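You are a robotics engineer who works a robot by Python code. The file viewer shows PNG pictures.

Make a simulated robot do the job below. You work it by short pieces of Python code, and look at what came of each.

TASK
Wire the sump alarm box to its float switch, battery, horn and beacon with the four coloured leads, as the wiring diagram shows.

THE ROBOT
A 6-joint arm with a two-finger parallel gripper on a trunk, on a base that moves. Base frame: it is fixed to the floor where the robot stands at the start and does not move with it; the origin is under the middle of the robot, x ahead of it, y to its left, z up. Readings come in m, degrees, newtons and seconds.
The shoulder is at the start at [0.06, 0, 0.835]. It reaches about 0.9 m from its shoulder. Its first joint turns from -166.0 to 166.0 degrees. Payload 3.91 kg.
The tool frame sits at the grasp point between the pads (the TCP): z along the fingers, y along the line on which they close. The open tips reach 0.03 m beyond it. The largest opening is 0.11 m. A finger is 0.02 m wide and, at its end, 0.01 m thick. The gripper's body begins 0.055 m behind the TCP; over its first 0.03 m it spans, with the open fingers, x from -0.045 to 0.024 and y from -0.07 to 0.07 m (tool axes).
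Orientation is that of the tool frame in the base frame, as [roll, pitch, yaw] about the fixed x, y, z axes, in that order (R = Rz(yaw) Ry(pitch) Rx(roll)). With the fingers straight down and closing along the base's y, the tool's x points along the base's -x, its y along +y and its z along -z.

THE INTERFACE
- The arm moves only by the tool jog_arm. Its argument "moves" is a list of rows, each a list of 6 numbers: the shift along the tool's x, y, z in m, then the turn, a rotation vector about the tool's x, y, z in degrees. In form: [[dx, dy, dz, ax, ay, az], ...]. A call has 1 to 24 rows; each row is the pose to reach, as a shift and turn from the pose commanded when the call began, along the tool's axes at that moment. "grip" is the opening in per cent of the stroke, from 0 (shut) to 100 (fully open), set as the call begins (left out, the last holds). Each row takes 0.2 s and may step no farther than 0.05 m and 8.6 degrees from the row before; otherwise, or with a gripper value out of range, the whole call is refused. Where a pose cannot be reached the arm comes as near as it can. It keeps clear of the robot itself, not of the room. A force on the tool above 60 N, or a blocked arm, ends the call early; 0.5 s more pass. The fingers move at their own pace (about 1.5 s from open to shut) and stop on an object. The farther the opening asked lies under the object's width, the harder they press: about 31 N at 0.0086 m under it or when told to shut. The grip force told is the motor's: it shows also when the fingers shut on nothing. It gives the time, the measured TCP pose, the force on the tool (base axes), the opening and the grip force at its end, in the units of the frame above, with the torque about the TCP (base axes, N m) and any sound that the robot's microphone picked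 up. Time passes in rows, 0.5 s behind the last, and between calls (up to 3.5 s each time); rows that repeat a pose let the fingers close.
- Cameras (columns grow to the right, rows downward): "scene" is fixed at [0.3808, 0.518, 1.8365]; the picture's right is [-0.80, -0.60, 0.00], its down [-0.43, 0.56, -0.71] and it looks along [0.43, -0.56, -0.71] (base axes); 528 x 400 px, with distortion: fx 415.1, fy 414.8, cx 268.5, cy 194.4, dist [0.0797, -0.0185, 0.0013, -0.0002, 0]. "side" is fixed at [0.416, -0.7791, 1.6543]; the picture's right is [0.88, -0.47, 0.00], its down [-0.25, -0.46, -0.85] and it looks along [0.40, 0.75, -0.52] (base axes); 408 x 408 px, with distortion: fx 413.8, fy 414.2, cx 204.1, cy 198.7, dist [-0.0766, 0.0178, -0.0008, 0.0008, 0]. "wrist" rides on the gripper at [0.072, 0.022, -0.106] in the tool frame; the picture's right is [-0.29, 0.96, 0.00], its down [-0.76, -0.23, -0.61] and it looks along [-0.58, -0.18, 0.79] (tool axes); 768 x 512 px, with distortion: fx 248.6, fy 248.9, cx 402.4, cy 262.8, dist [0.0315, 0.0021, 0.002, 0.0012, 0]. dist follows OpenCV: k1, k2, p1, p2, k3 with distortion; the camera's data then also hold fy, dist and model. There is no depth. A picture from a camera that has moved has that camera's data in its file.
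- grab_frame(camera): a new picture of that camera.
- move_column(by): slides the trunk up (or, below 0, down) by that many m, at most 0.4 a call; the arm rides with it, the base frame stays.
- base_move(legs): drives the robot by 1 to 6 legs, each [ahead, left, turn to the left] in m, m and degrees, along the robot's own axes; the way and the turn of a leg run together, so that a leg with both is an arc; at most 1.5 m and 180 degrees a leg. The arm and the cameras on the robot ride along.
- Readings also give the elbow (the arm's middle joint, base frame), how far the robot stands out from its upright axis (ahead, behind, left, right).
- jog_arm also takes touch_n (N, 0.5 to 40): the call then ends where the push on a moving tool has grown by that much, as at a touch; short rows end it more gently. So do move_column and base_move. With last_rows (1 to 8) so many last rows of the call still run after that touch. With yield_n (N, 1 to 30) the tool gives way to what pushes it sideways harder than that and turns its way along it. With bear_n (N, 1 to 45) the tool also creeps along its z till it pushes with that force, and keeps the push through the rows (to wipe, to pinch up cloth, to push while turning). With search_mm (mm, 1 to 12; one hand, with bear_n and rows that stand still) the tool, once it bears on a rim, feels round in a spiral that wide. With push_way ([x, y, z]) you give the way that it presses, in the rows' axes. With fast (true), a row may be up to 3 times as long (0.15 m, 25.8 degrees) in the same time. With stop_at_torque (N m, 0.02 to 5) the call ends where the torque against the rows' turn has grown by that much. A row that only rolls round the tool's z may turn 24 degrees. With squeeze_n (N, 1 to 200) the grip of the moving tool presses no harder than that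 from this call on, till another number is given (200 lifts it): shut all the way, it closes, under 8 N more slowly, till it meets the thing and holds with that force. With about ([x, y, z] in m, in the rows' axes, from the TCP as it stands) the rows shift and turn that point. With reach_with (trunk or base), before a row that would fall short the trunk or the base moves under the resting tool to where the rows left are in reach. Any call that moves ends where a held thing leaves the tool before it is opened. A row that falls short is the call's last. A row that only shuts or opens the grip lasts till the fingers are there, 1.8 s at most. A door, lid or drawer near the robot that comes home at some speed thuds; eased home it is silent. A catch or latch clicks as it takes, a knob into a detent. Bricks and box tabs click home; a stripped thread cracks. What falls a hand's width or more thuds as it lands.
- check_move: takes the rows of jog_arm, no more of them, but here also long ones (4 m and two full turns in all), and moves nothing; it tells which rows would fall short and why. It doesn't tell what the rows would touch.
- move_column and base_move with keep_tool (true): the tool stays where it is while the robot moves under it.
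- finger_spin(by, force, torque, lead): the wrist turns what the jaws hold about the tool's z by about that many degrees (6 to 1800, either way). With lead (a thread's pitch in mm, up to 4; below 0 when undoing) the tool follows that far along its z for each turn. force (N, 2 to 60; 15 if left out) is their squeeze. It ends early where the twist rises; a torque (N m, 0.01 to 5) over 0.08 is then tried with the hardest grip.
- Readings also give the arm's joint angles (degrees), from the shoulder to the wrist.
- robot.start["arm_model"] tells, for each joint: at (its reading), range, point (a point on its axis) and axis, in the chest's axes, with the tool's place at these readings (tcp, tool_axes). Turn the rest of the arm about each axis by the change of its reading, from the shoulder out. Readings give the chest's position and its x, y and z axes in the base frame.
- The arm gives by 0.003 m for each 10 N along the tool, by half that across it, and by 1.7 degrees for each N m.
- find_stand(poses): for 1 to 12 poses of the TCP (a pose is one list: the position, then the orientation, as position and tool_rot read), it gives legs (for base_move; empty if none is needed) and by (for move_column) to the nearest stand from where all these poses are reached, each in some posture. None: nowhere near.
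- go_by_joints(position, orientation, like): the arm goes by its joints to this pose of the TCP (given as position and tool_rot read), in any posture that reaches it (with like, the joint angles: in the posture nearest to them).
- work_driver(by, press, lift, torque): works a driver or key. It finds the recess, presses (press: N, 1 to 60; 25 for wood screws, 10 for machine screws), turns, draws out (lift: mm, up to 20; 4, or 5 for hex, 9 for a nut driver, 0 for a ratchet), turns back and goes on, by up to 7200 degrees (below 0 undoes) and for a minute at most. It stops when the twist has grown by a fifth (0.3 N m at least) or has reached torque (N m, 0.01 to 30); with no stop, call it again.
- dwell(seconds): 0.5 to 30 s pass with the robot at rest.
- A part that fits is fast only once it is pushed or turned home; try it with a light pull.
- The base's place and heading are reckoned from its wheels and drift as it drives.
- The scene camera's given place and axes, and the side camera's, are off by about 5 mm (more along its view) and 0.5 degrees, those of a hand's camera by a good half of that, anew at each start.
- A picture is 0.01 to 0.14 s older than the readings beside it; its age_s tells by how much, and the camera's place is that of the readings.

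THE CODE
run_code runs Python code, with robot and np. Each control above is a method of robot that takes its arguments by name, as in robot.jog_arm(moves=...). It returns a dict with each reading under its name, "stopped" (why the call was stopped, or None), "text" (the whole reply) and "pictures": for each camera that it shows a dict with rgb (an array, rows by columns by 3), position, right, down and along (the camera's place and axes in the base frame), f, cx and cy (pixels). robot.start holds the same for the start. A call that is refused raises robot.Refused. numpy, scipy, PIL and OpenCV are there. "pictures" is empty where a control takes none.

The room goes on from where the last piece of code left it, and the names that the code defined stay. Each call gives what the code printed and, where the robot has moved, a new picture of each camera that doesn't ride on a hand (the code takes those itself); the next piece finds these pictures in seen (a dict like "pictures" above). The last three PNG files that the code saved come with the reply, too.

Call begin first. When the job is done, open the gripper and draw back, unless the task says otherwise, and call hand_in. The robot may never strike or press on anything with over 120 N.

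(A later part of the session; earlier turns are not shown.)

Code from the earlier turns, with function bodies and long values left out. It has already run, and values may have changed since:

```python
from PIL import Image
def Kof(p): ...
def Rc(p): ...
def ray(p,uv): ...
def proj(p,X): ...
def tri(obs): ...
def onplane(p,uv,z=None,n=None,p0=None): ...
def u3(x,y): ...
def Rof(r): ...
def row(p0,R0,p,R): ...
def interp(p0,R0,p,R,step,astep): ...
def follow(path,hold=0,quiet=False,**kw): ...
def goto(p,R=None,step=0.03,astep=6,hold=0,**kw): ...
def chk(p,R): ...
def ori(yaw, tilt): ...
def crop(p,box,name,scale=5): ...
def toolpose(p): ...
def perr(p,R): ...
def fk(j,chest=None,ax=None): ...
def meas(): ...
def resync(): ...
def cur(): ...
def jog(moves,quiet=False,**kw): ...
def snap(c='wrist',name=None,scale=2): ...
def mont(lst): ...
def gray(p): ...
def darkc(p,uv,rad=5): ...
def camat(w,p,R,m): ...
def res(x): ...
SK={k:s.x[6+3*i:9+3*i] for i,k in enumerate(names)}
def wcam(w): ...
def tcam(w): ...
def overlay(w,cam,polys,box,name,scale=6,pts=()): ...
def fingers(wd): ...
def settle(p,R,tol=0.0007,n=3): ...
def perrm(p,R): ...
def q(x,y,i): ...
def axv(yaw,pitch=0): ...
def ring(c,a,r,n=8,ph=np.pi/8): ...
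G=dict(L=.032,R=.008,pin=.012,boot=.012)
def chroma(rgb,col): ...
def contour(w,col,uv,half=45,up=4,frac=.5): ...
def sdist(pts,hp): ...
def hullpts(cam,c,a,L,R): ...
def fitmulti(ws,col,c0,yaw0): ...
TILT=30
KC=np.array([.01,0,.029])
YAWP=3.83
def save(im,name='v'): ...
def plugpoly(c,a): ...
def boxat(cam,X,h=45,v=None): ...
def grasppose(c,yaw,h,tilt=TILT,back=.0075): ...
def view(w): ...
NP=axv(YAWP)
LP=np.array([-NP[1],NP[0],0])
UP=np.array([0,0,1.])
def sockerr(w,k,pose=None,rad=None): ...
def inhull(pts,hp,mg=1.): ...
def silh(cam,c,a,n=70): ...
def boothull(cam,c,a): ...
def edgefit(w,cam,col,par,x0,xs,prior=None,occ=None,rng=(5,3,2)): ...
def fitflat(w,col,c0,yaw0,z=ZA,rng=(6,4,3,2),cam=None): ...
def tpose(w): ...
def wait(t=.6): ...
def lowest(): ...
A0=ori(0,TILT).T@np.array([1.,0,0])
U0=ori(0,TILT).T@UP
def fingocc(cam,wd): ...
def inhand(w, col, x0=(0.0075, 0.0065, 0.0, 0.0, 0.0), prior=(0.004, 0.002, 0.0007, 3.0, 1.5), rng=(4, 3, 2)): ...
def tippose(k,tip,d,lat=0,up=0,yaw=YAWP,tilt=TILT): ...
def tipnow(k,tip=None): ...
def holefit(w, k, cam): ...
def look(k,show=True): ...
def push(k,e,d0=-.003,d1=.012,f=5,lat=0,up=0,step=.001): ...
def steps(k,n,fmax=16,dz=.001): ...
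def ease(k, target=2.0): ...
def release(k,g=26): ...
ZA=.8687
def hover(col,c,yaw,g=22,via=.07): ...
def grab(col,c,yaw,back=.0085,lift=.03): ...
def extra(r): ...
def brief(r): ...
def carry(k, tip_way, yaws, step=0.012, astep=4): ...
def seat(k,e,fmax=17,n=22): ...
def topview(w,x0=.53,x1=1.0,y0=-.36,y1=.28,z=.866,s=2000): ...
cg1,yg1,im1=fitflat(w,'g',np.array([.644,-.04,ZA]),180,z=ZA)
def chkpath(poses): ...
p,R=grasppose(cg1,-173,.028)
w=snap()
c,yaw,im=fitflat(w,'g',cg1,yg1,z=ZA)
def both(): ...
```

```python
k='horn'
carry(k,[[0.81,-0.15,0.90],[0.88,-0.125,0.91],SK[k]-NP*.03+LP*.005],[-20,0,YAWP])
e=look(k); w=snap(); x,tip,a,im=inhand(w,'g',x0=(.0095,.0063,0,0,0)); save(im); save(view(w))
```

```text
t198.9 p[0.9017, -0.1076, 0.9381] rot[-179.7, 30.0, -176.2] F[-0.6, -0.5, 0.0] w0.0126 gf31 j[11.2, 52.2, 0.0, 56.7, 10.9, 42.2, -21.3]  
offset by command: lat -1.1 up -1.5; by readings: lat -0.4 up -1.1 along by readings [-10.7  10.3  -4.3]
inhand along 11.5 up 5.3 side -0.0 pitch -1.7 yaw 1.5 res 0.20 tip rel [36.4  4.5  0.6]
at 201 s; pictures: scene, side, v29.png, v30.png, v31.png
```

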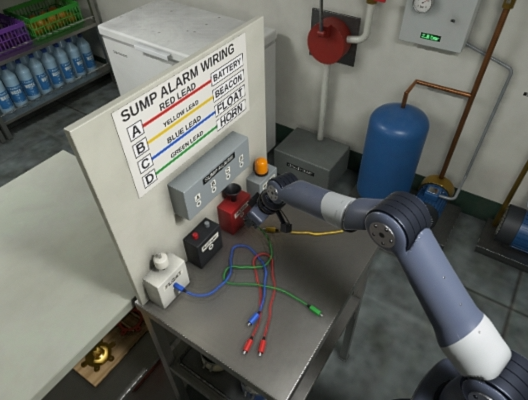

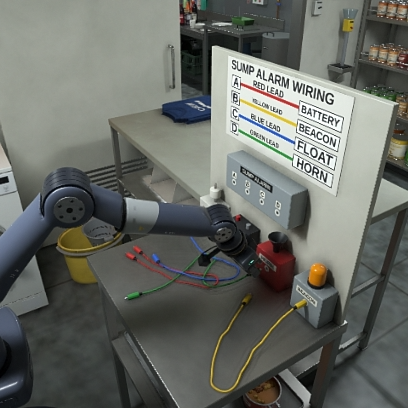

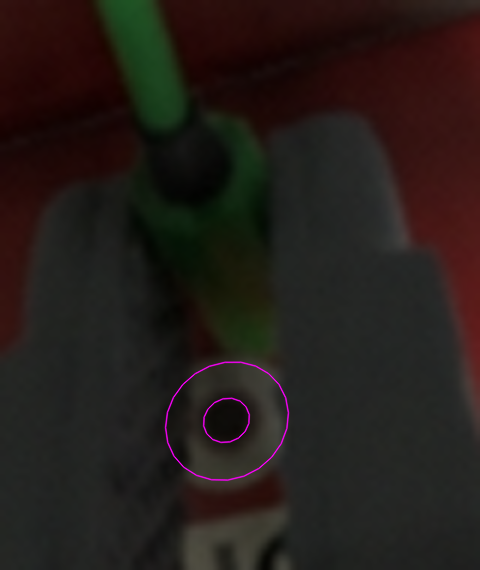

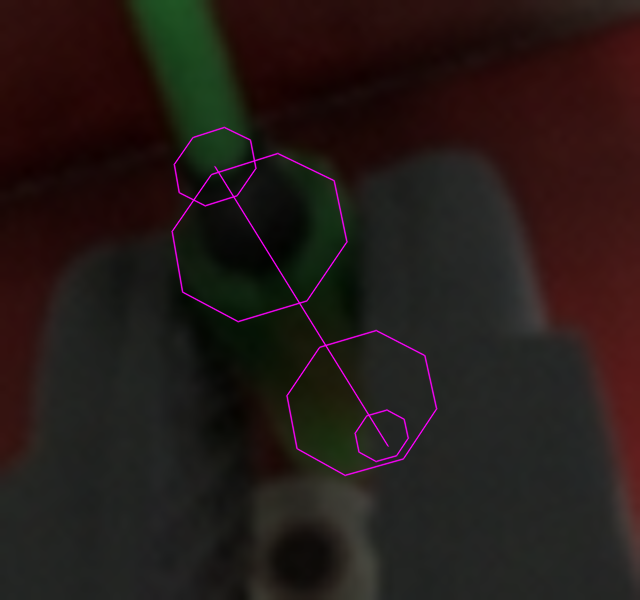

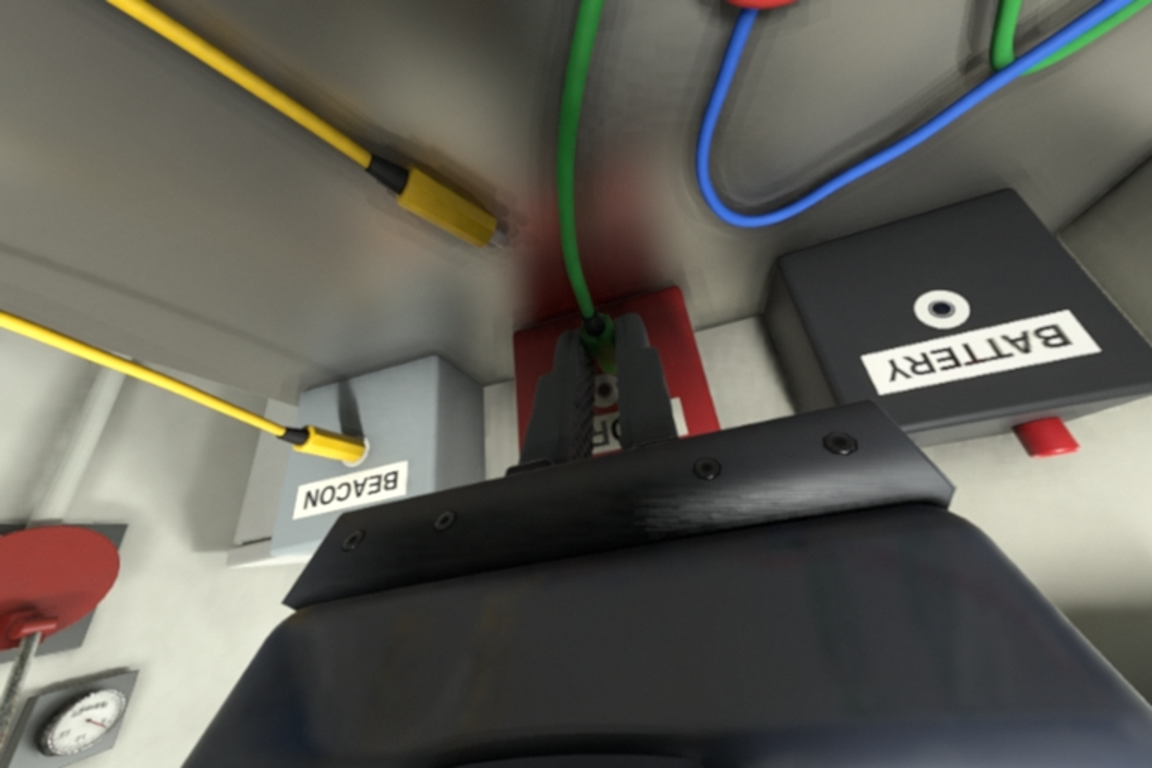

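```python
ok=seat(k,e)
if ok:
    ease(k); release(k)
    w=snap(); save(overlay(w,wcam(w),plugpoly(SK[k]-NP*G['L']/2,NP),boxat(wcam(w),SK[k],60,60),None,5))
    goto([0.84,-0.08,1.05],ori(0,10),grip=100,quiet=True)
    goto([0.77,0.0,1.07],ori(0,-5),hold=4); w=snap(); save(topview(w))
```

```text
before [-3.2 -0.1 -0.6] [-0.11, 0.08, 0.24]
t205.0 p[0.9357, -0.111, 0.9359] rot[-179.7, 30.2, -176.0] F[-0.4, 1.2, 1.9] w0.0126 gf31 j[11.0, 57.8, 0.0, 46.4, 10.0, 46.7, -20.0] STOP stopped in row 9: the force on the tool changed by as much as  
after [ 2.6 -0.5 -0. ]
rest [ 2.6 -0.5 -0. ] [-1.16, 1.13, 2.15] [0.06, -0.06, 0.06] []
0 [ 2.6 -0.4 -0. ] F -2.6 0.8 2.5
1 [ 2.1 -0.3 -0.1] F -5.6 0.9 2.6
2 [ 2.6 -0.7  0.4] F -6.9 1.9 2.6
3 [3.  0.4 0. ] F -8.3 1.7 2.1
4 [ 4.2 -0.1 -0.3] F -10.1 1.1 2.5
5 [ 4.2 -0.1 -0.3] F -10.3 1.8 2.4
6 [ 4.9  0.1 -0.3] F -12.7 0.5 3.0
t211.2 p[0.9414, -0.1116, 0.9374] rot[-179.7, 29.7, -176.0] F[-9.4, -0.5, 2.4] w0.0126 gf31 j[10.8, 59.0, 0.0, 43.8, 9.3, 48.5, -19.0]  [-9.25, -0.53, 2.15] heard: snap
7 [ 7.7 -0.1  0. ] F -9.3 0.1 2.1
8 [9.1 0.6 1. ] F -9.0 0.5 2.4
9 [ 9.3 -0.   0.8] F -10.4 1.1 2.4
10 [9.3 0.1 0.8] F -11.1 1.0 3.5
11 [9.3 0.3 0.6] F -14.5 1.6 3.6
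12 [ 9.7  0.9 -0.6] F -16.2 1.0 3.3
13 [ 8.9  0.4 -0.2] F -20.1 2.1 2.7
snap True
 ease [9.3 0.5 0.1] F along -11.0 lat 0.8 up 3.5
 ease [ 9.4  0.5 -0.1] F along -3.3 lat 0.4 up 2.0
 ease [8.4 0.4 0.3] F along 3.4 lat 0.6 up 1.8
t219.8 p[0.9404, -0.1108, 0.9366] rot[-180.0, 30.5, -176.1] F[-0.1, 0.2, -0.5] w0.0283 gf0 j[10.9, 58.7, 0.0, 44.5, 10.1, 47.6, -19.8]  [0.14, 0.21, 0.22]
t222.3 p[0.9062, -0.1147, 0.9836] rot[-180.0, 30.4, -176.1] F[-0.4, -0.1, -0.6] w0.0283 gf0 j[11.9, 50.2, 0.0, 51.9, 10.5, 48.9, -20.7]  [-0.31, 0.29, 0.18]
t225.3 p[0.7706, 0.0006, 1.0681] rot[179.9, -5.0, -179.9] F[-1.0, 0.6, -0.2] w0.1102 gf0 j[0.1, 41.4, 0.0, 47.7, 0.0, 95.8, -0.2]  [-0.13, -0.13, 0.31]
at 225 s; pictures: scene, side, v32.png, v33.png
```

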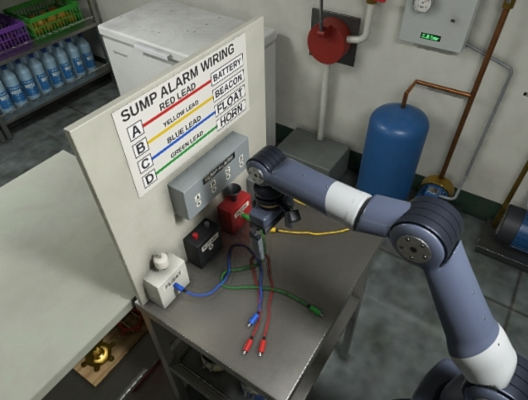

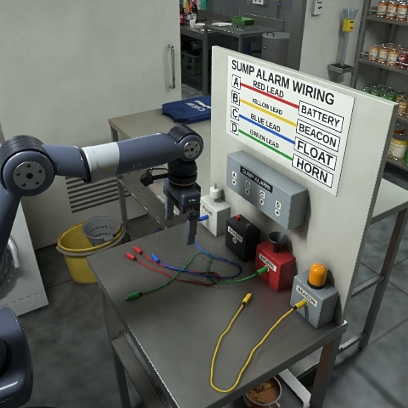

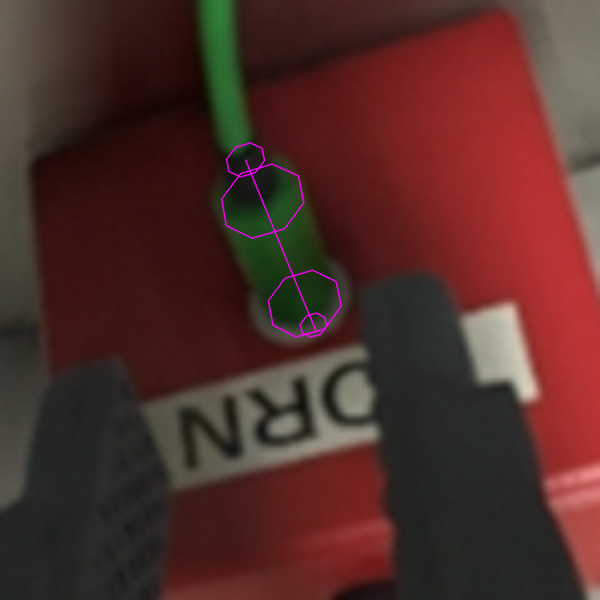

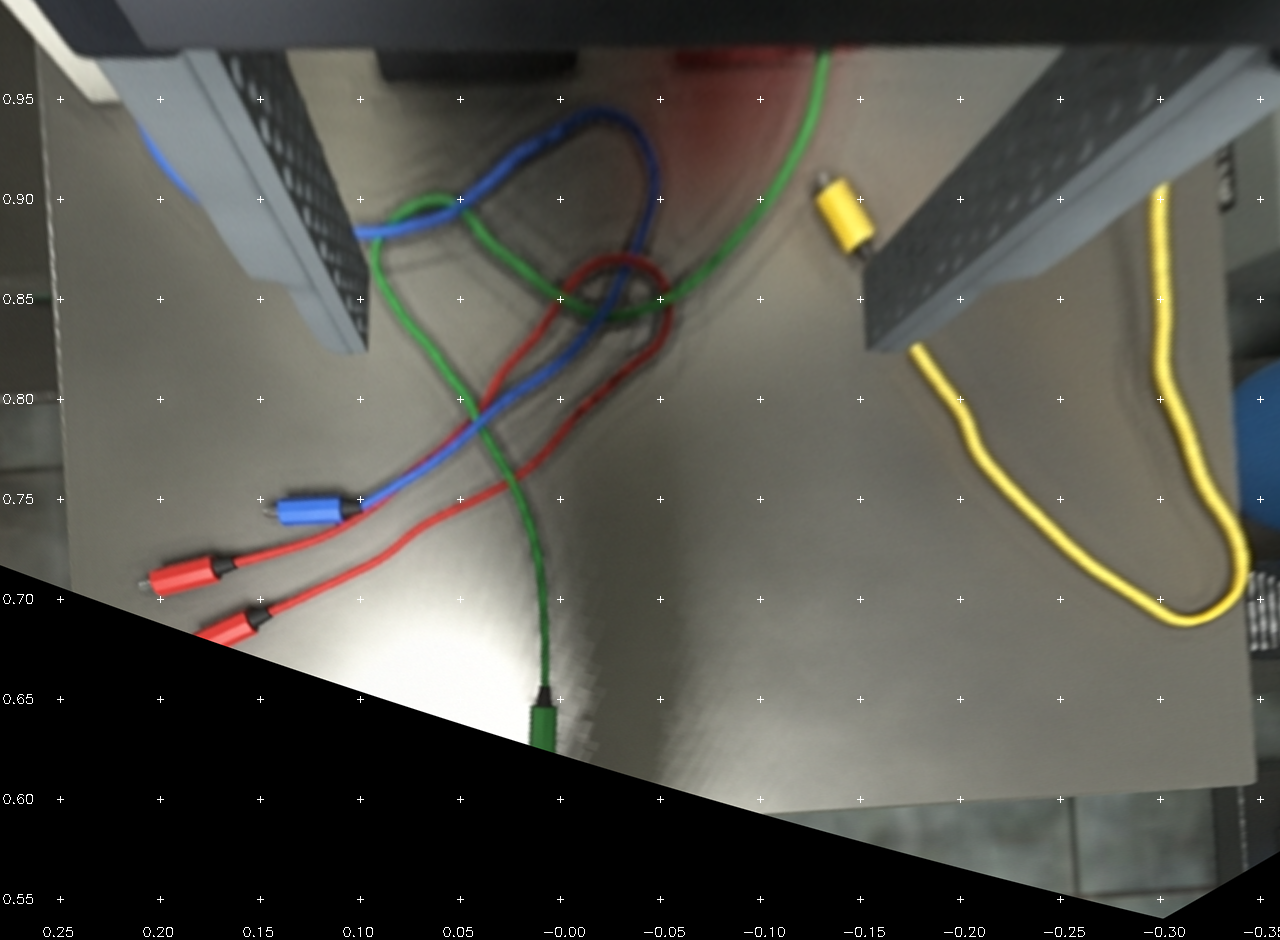

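```python
c=np.array([.7445,.125,ZA])
goto([0.745,0.15,0.98],ori(90,0),grip=22,quiet=True); goto([0.745,0.155,0.93],ori(90,0),hold=5)
w=snap(); c,yaw,im=fitflat(w,'b',c,90,z=ZA); save(im); save(topview(w,.68,.84,.02,.22,s=5000))
```

```text
t230.5 p[0.7449, 0.1546, 0.9311] rot[179.8, 0.0, -89.8] F[0.9, 0.1, -0.3] w0.0244 gf0 j[-16.8, 44.5, 0.0, 66.7, 0.1, 68.8, -73.6]  [0.02, 0.23, -0.06]
plug [0.7443 0.1234 0.8687] yaw 93.5 res 0.44
at 231 s; pictures: scene, side, v34.png, v35.png
```

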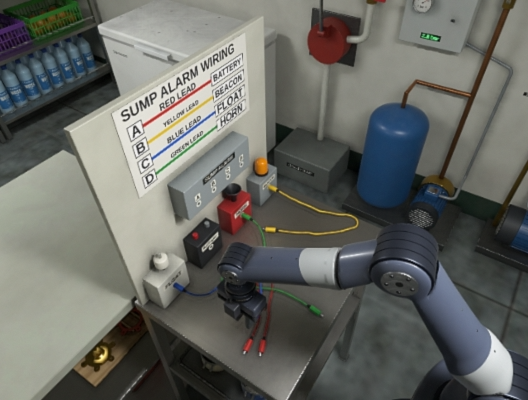

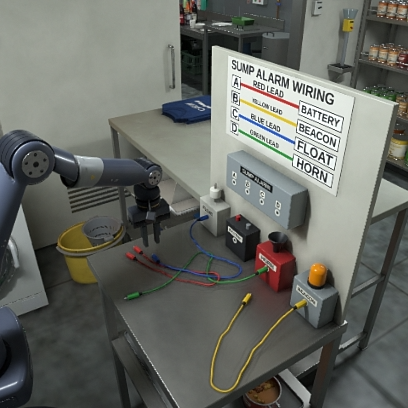

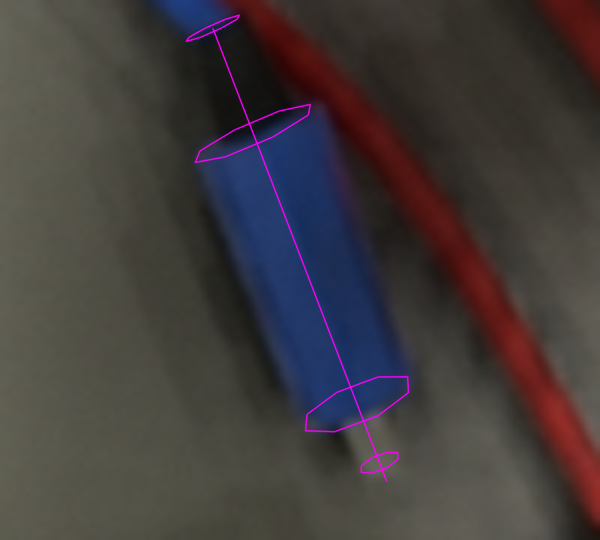

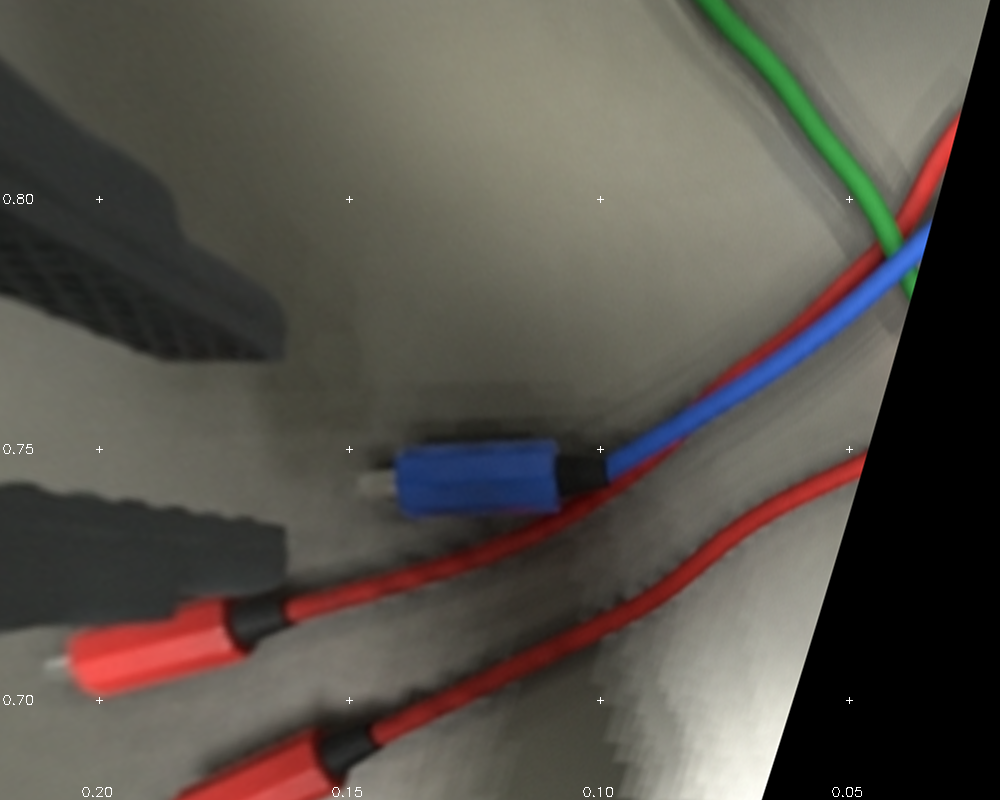

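```python
R=ori(93,0); p=np.array([.7441,.128,.905]); goto(p,R,step=.01,hold=3,quiet=True)
r=goto([p[0],p[1],.8952],R,step=.001,touch_n=2.5); print(meas()[0])
r=jog([[0]*6]*6,grip=0,squeeze_n=10)
pc,Rcm=cur(); goto(pc+[0,0,.006],Rcm,step=.003,quiet=True)
r=goto(pc+[.04,.012,.006],ori(82,0),step=.005,astep=2,hold=1)
w=snap(); save(view(w))
```

```text
t234.5 p[0.7439, 0.1286, 0.8953] rot[180.0, 0.2, -86.9] F[0.2, 0.9, 0.8] w0.0244 gf0 j[-14.1, 46.1, 0.0, 70.8, 0.2, 63.1, -79.1]  
[0.744  0.1291 0.8953]
t236.7 p[0.744, 0.1289, 0.8954] rot[180.0, 0.3, -86.9] F[0.0, -0.8, 0.5] w0.0131 gf8 j[-14.1, 46.1, 0.0, 70.8, 0.2, 63.1, -79.2]  [0.02, 0.08, 0.18]
t240.0 p[0.7834, 0.1407, 0.9018] rot[179.8, 0.3, -98.1] F[0.3, -0.6, -0.4] w0.0131 gf8 j[-14.3, 51.6, 0.0, 59.5, 0.3, 69.0, -67.8]
at 240 s; pictures: scene, side, v36.png
```

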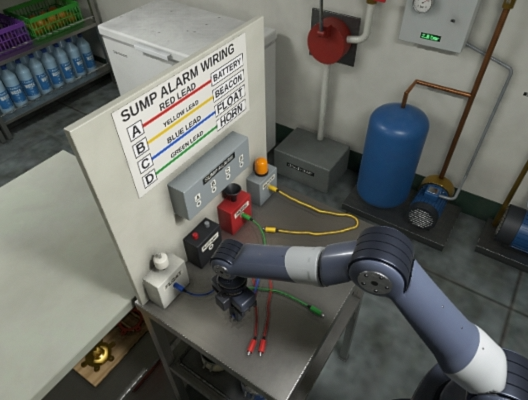

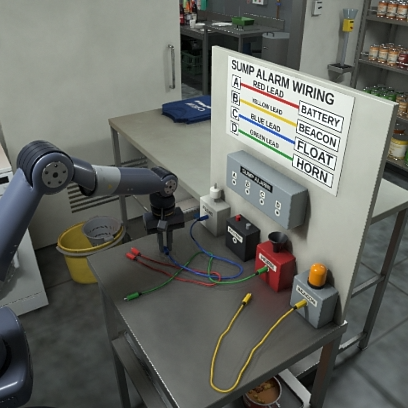

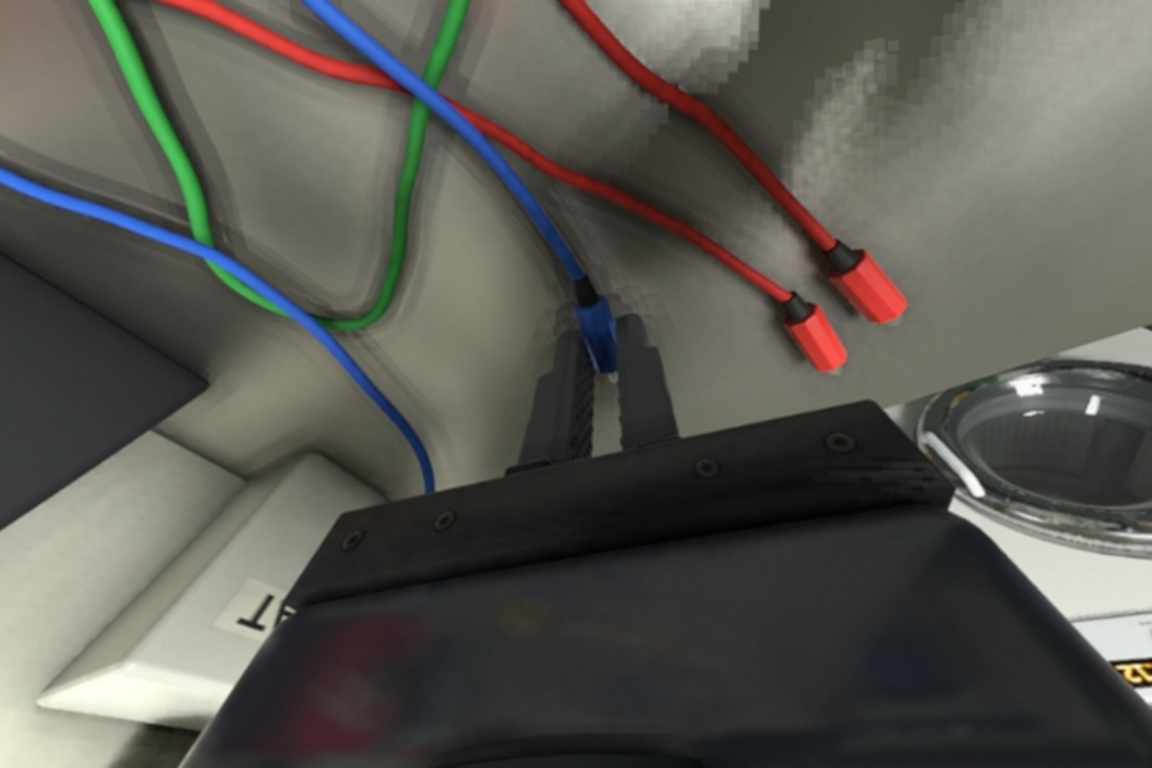

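```python
pc,Rcm=cur(); goto(pc-[0,0,.0062],Rcm,step=.002,hold=1,quiet=True)
jog([[0]*6]*2,grip=24,squeeze_n=200)
pc,Rcm=cur(); goto(pc+[0,0,.04],Rcm,step=.01,quiet=True)
goto([0.83,0.15,0.935],ori(10,15),hold=5); ws=snap()
c,yaw,im=fitflat(ws,'b',np.array([.7835,.136,ZA]),82,z=ZA,rng=(9,6,4,2)); save(im)
c,yaw=hover('b',c,yaw,g=24,via=.03)
```

```text
t241.8 p[0.7837, 0.1422, 0.8945] rot[179.7, 0.3, -98.0] F[0.0, 0.1, -0.1] w0.0262 gf0 j[-14.3, 52.1, 0.0, 59.6, 0.3, 68.4, -67.9]  [-0.34, -0.03, 0.06]
t246.9 p[0.8293, 0.1512, 0.9345] rot[179.6, 14.9, -170.1] F[-0.3, -0.4, 0.4] w0.0262 gf0 j[-14.5, 48.7, 0.0, 59.7, -0.9, 56.6, 4.8]  [0.21, -0.04, -0.35]
plug [0.7786 0.1382 0.8687] yaw 75.0 res 0.25
t250.9 p[0.7759, 0.1248, 0.9244] rot[179.8, 30.0, -105.0] F[0.2, 0.8, -1.0] w0.0262 gf0 j[-2.9, 44.6, 0.0, 73.4, 34.6, 57.3, -90.2]  [0.03, -0.03, -0.05]
plug [0.7792 0.1388 0.8687] yaw 75.4 res 0.39
at 251 s; pictures: scene, side, v37.png, v38.png, v39.png
```

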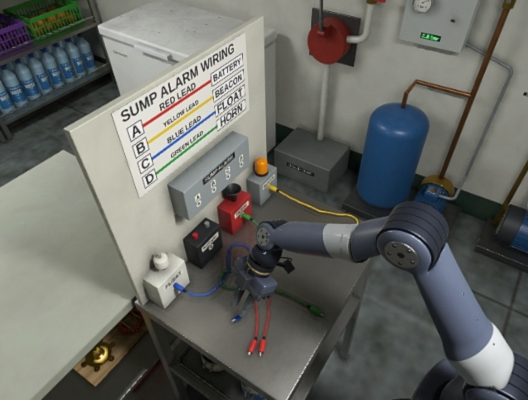

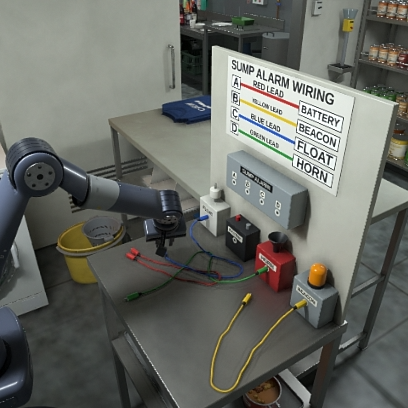

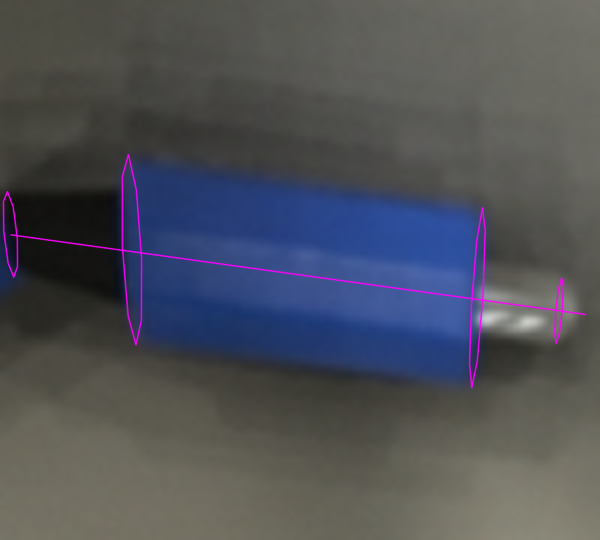

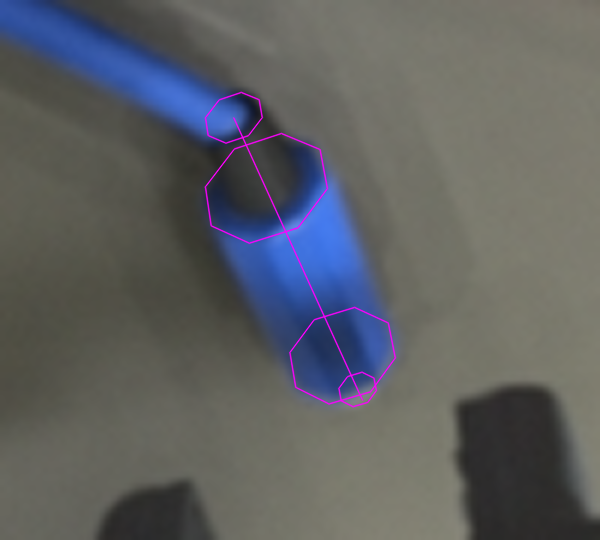

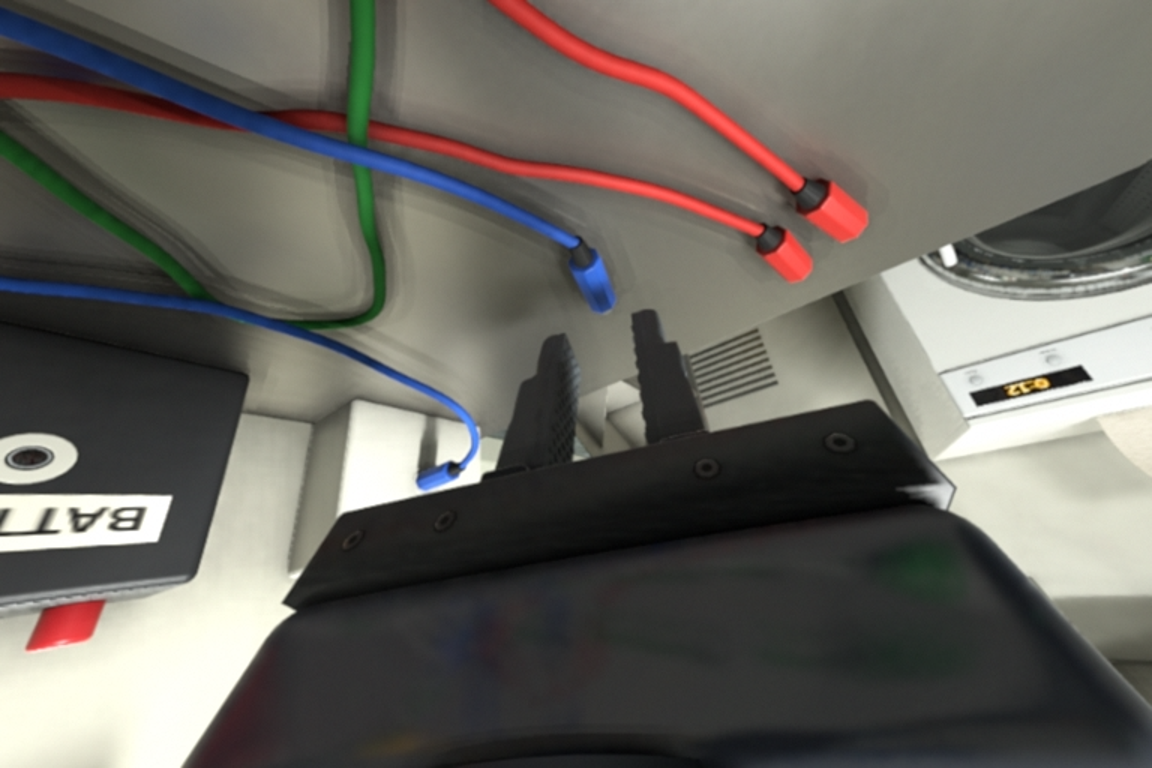

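```python
tip=grab('b',np.array([.779,.1385,ZA]),75.2,lift=.02)
```

```text
t255.2 p[0.7753, 0.1261, 0.8908] rot[179.8, 30.0, -105.0] F[0.5, 0.0, 0.1] w0.0262 gf0 j[-2.9, 47.6, 0.0, 74.5, 36.2, 53.9, -93.1] STOP stopped in row 10: the force on the tool changed by as much as 
low -0.0018
t257.2 p[0.7754, 0.1252, 0.8906] rot[179.8, 30.0, -105.0] F[0.6, 1.1, 0.7] w0.0127 gf31 j[-2.9, 47.6, 0.0, 74.4, 36.1, 54.1, -92.9]  [-0.09, -0.19, -0.01]
t258.3 p[0.7762, 0.1252, 0.9134] rot[179.7, 30.0, -105.0] F[0.5, -0.2, -0.7] w0.0127 gf31 j[-2.9, 45.7, 0.0, 73.6, 35.0, 56.2, -91.1]  [-0.11, -0.09, -0.35]
inhand along 7.5 up 6.9 side -0.3 pitch -0.2 yaw -0.7 res 0.12 tip rel [32.5  6.8 -0.6]
at 258 s; pictures: scene, side, v40.png
```

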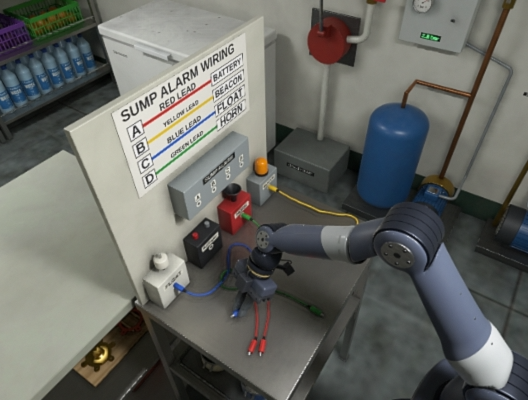

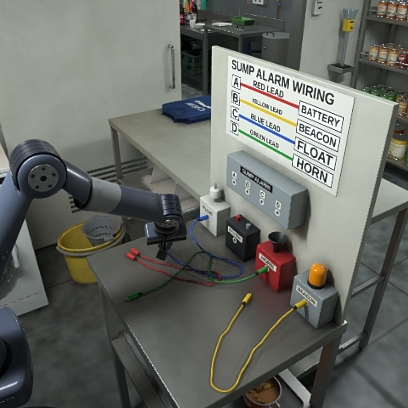

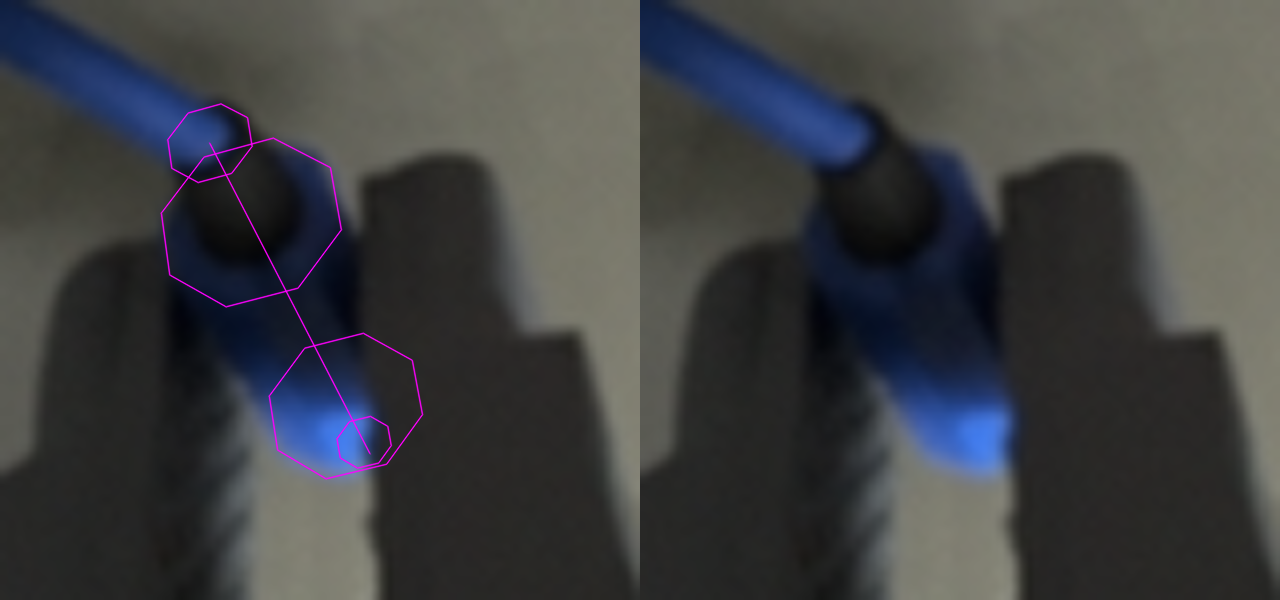

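```python
TIP=KC+A0*.0333+U0*.0065
def carry(k,tip_way,yaws,step=.012,astep=4,**kw):
    pc,Rcm=cur(); t0=pc+Rcm@TIP; path=[]
    for t,yw in zip(tip_way,yaws):
        R=ori(yw,TILT); path+=[(q_-R_@TIP,R_) for q_,R_ in interp(t0,Rcm,np.array(t,float),R,step,astep)]; t0,Rcm=np.array(t,float),R
    return follow(path,hold=1,**kw)
def both():
    a=snap('scene');b=snap('side')
    ia=Image.fromarray(a['rgb']).crop((140,160,380,400)).resize((840,840),Image.BICUBIC)
    ib=Image.fromarray(b['rgb']).crop((100,160,340,400)).resize((840,840),Image.BICUBIC)
    save(np.hstack([np.array(ia),np.array(ib)]))
k='C'
carry(k,[[0.81,0.135,0.96],[0.85,0.07,1.03],[0.88,0.01,1.07]],[65,45,25],step=.005,touch_n=5)
both(); save(view(snap()))
```

```text
t270.6 p[0.8445, -0.0084, 1.0933] rot[179.8, 29.9, -154.8] F[0.8, -0.2, 0.2] w0.0127 gf31 j[5.7, 35.6, 0.0, 57.5, 17.2, 61.7, -35.9]
at 271 s; pictures: scene, side, v41.png, v42.png
```

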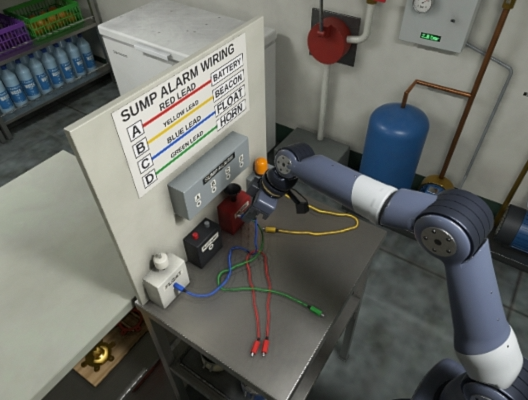

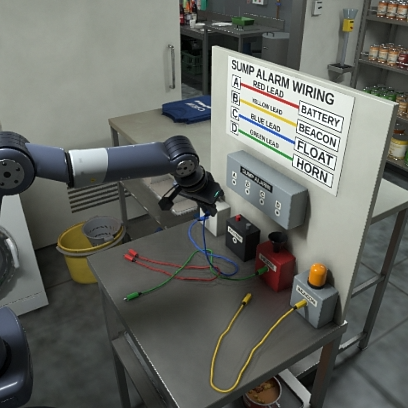

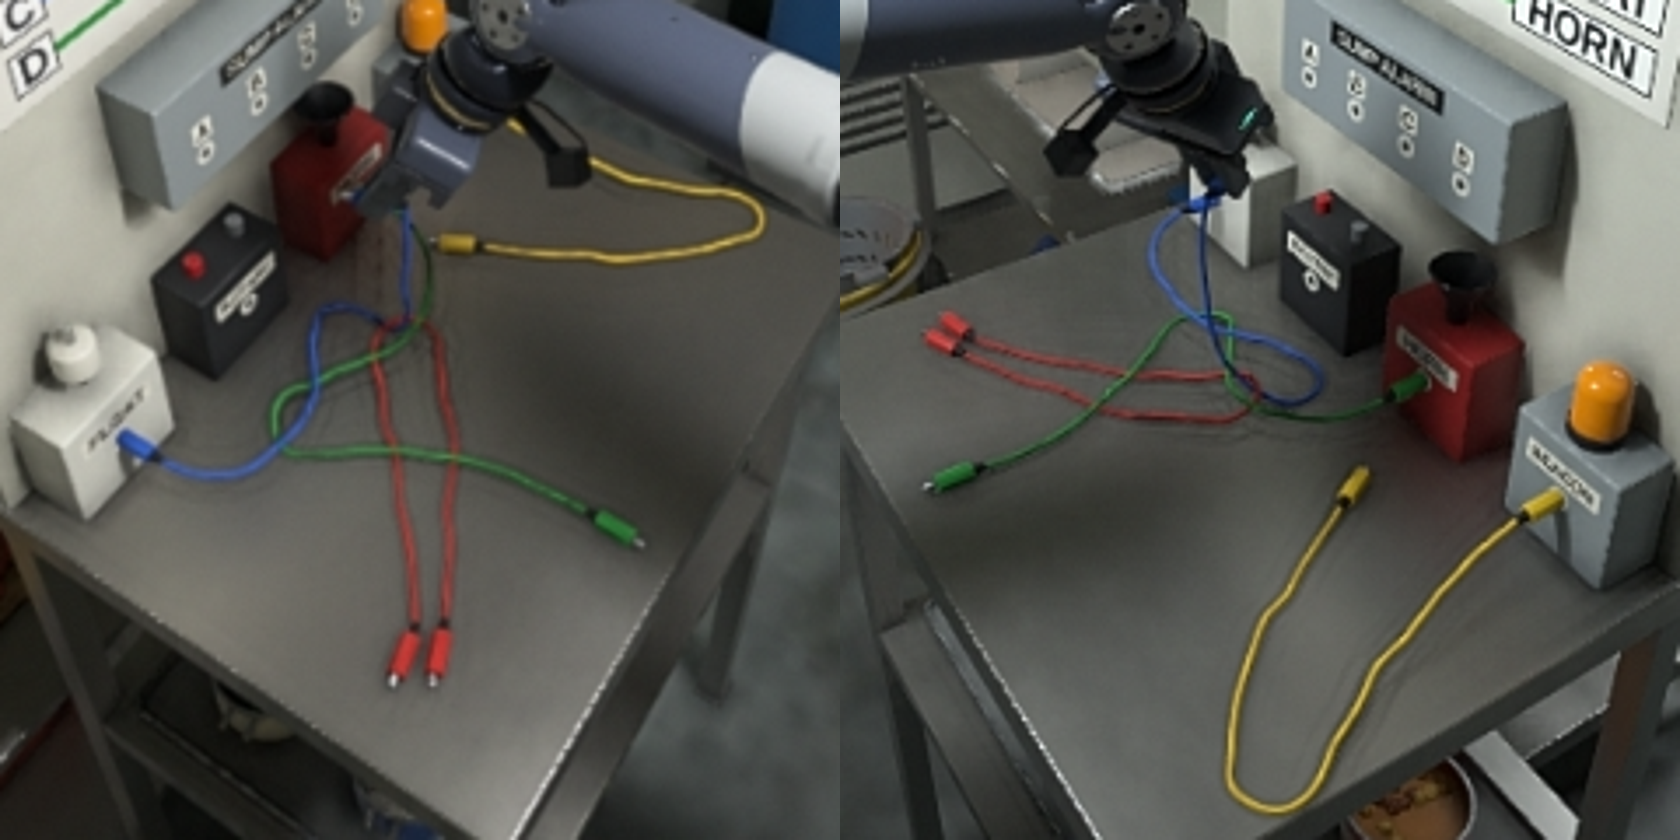

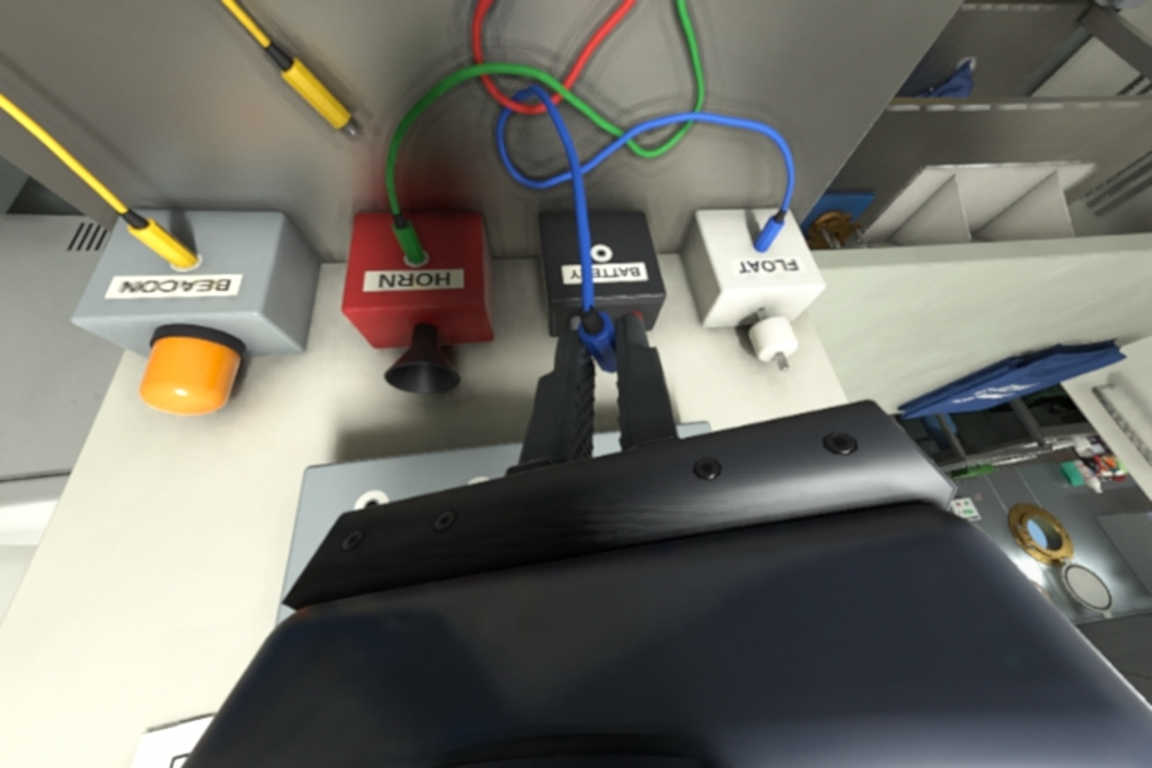

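```python
carry(k,[SK[k]-NP*.04+LP*.012-UP*.005],[YAWP],step=.005,touch_n=5)
w=snap(); save(view(w))
e=look(k); w=snap(); x,tip,a,im=inhand(w,'b',x0=(.008,.0065,0,0,0)); save(im)
```

```text
t274.6 p[0.8892, -0.0582, 1.1194] rot[180.0, 29.9, -176.2] F[0.4, 0.6, -0.8] w0.0127 gf31 j[6.7, 41.9, 0.0, 42.8, 5.8, 65.8, -11.6]  
offset by command: lat 0.5 up 0.6; by readings: lat -0.9 up -0.0 along by readings [-9.5  8.  -5.8]
inhand along 8.2 up 6.5 side -0.2 pitch 0.2 yaw -0.4 res 0.13 tip rel [33.2  6.6 -0.4]
at 277 s; pictures: scene, side, v43.png, v44.png, v45.png
```

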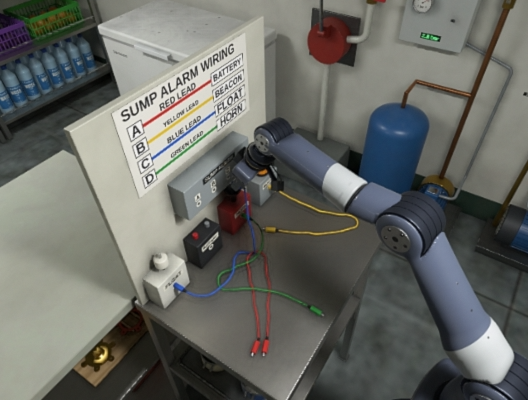

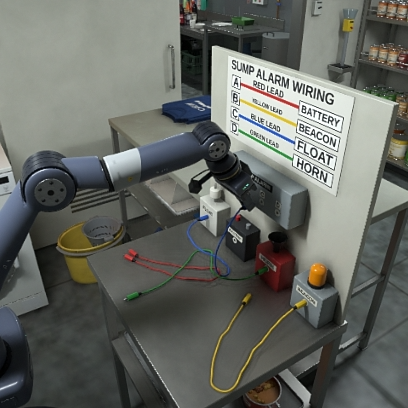

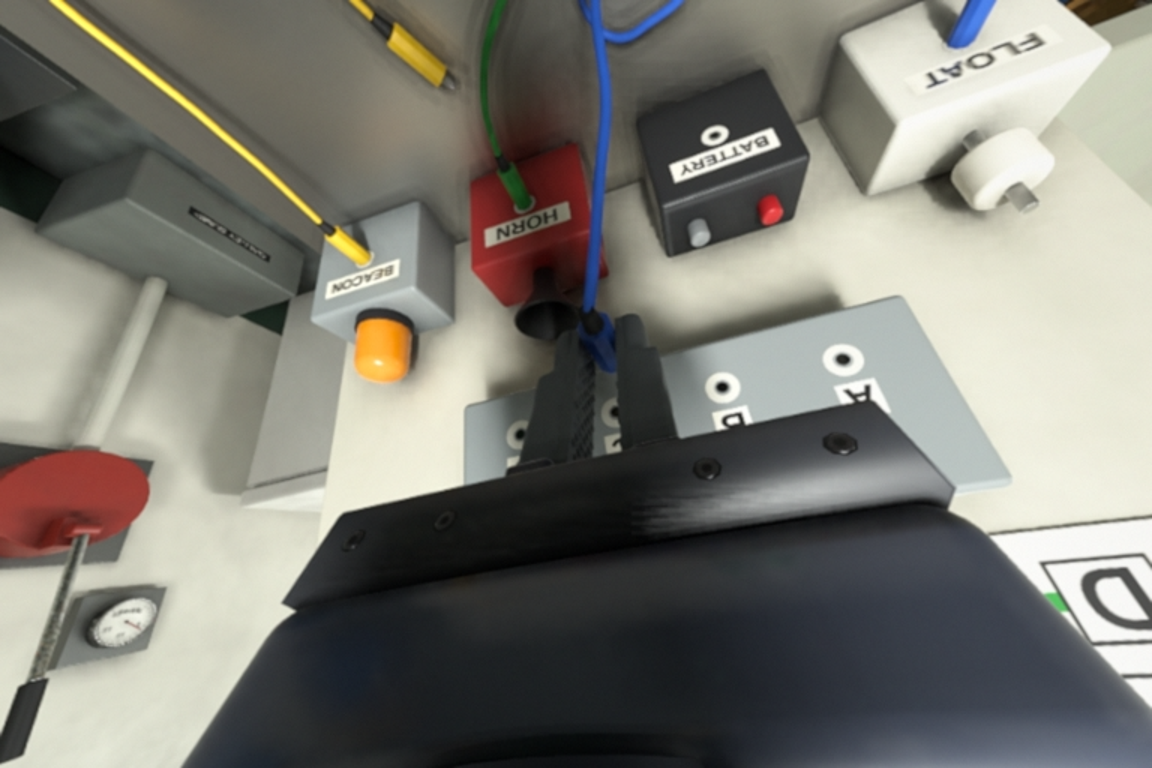

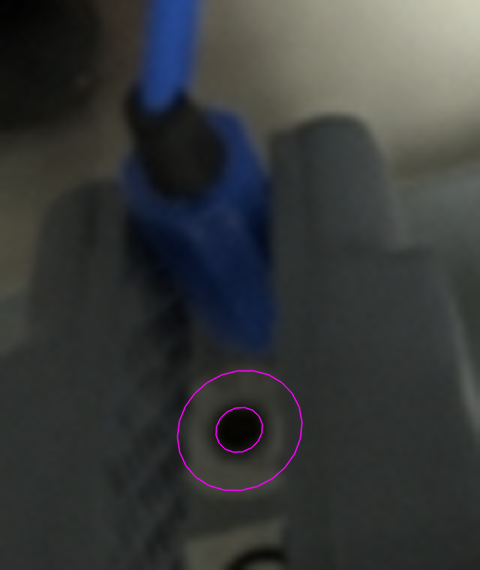

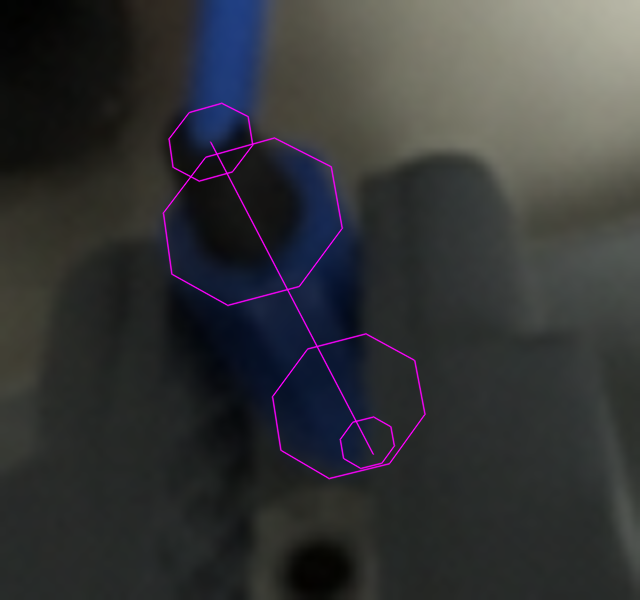

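```python
ok=seat(k,e)
if ok:
    ease(k); release(k)
    w=snap(); save(overlay(w,wcam(w),plugpoly(SK[k]-NP*G['L']/2,NP),boxat(wcam(w),SK[k],60,60),None,5))
    goto([0.80,-0.06,1.17],ori(0,20),grip=100,quiet=True)
    goto([0.76,-0.02,1.10],ori(0,0),hold=4); w=snap(); save(topview(w)); both()
```

```text
before [-2.8 -0.7 -0.3] [-0.08, 0.07, -0.56]
t281.2 p[0.9351, -0.0666, 1.1242] rot[180.0, 29.9, -176.2] F[0.9, 0.6, -0.6] w0.0127 gf31 j[7.0, 52.8, 0.0, 23.1, 5.7, 74.7, -11.0] STOP stopped in row 11: the force on the tool changed by as much as 
after [ 5.3 -0.4  0. ]
rest [ 5.2  0.2 -0.3] [1.41, 1.27, -1.49] [0.07, 0.07, 0.06] []
0 [ 4.7 -0.7 -0.3] F -0.4 1.6 -2.9
1 [5.2 0.3 0. ] F -2.5 2.7 -3.2
2 [5.2 0.3 0. ] F -5.2 2.3 -1.4
3 [ 5.4 -0.2  0. ] F -6.2 1.6 -1.4
4 [ 6.8 -0.3  0.3] F -7.7 2.6 -1.3
5 [ 6.  -0.7 -0.3] F -9.3 1.8 -2.2
6 [ 6.4 -0.7 -0.3] F -10.6 2.1 -2.1
7 [10.2  0.  -0.1] F -9.1 2.4 -2.0
t288.2 p[0.9421, -0.0668, 1.1252] rot[179.8, 29.3, -176.1] F[-8.2, 0.9, -0.7] w0.0127 gf31 j[6.9, 55.4, 0.0, 18.1, 5.5, 77.7, -10.6]  [-9.14, 0.83, -1.68] heard: snap
8 [10.8 -0.8  0.4] F -9.1 1.4 -1.7
9 [11.1 -0.6 -0.3] F -8.9 1.3 -2.8
10 [10.9 -0.5  0. ] F -13.4 1.4 -3.8
11 [10.8 -0.7 -0.2] F -14.9 2.1 -4.2
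12 [10.9 -0.7 -0.1] F -16.3 2.0 -2.8
13 [10.9 -0.7 -0.1] F -18.4 3.1 -3.2
snap True
 ease [11.4 -0.8  0.2] F along -9.2 lat 2.6 up -2.9
 ease [10.9 -1.2  0.2] F along -1.7 lat 1.3 up -3.4
 ease [10.8 -0.9  0.1] F along 4.4 lat 1.1 up -3.0
t296.1 p[0.9418, -0.0674, 1.1247] rot[-180.0, 29.9, -176.0] F[0.5, -0.8, -0.1] w0.0287 gf0 j[6.8, 54.8, 0.0, 19.4, 5.4, 76.4, -10.6]  [0.08, -0.33, -0.56]
t298.3 p[0.9055, -0.0691, 1.1742] rot[-180.0, 29.9, -176.0] F[0.4, 0.2, -0.2] w0.0287 gf0 j[7.5, 47.4, 0.0, 24.0, 5.7, 79.2, -11.0]  [-0.23, 0.0, 0.06]
t301.2 p[0.7598, -0.0229, 1.1011] rot[179.9, 0.0, -179.9] F[0.1, -0.2, -0.1] w0.1096 gf0 j[2.4, 36.1, 0.0, 50.4, 0.1, 93.4, -2.6]  [-0.1, -0.01, -0.19]
at 301 s; pictures: scene, side, v46.png, v47.png, v48.png
```

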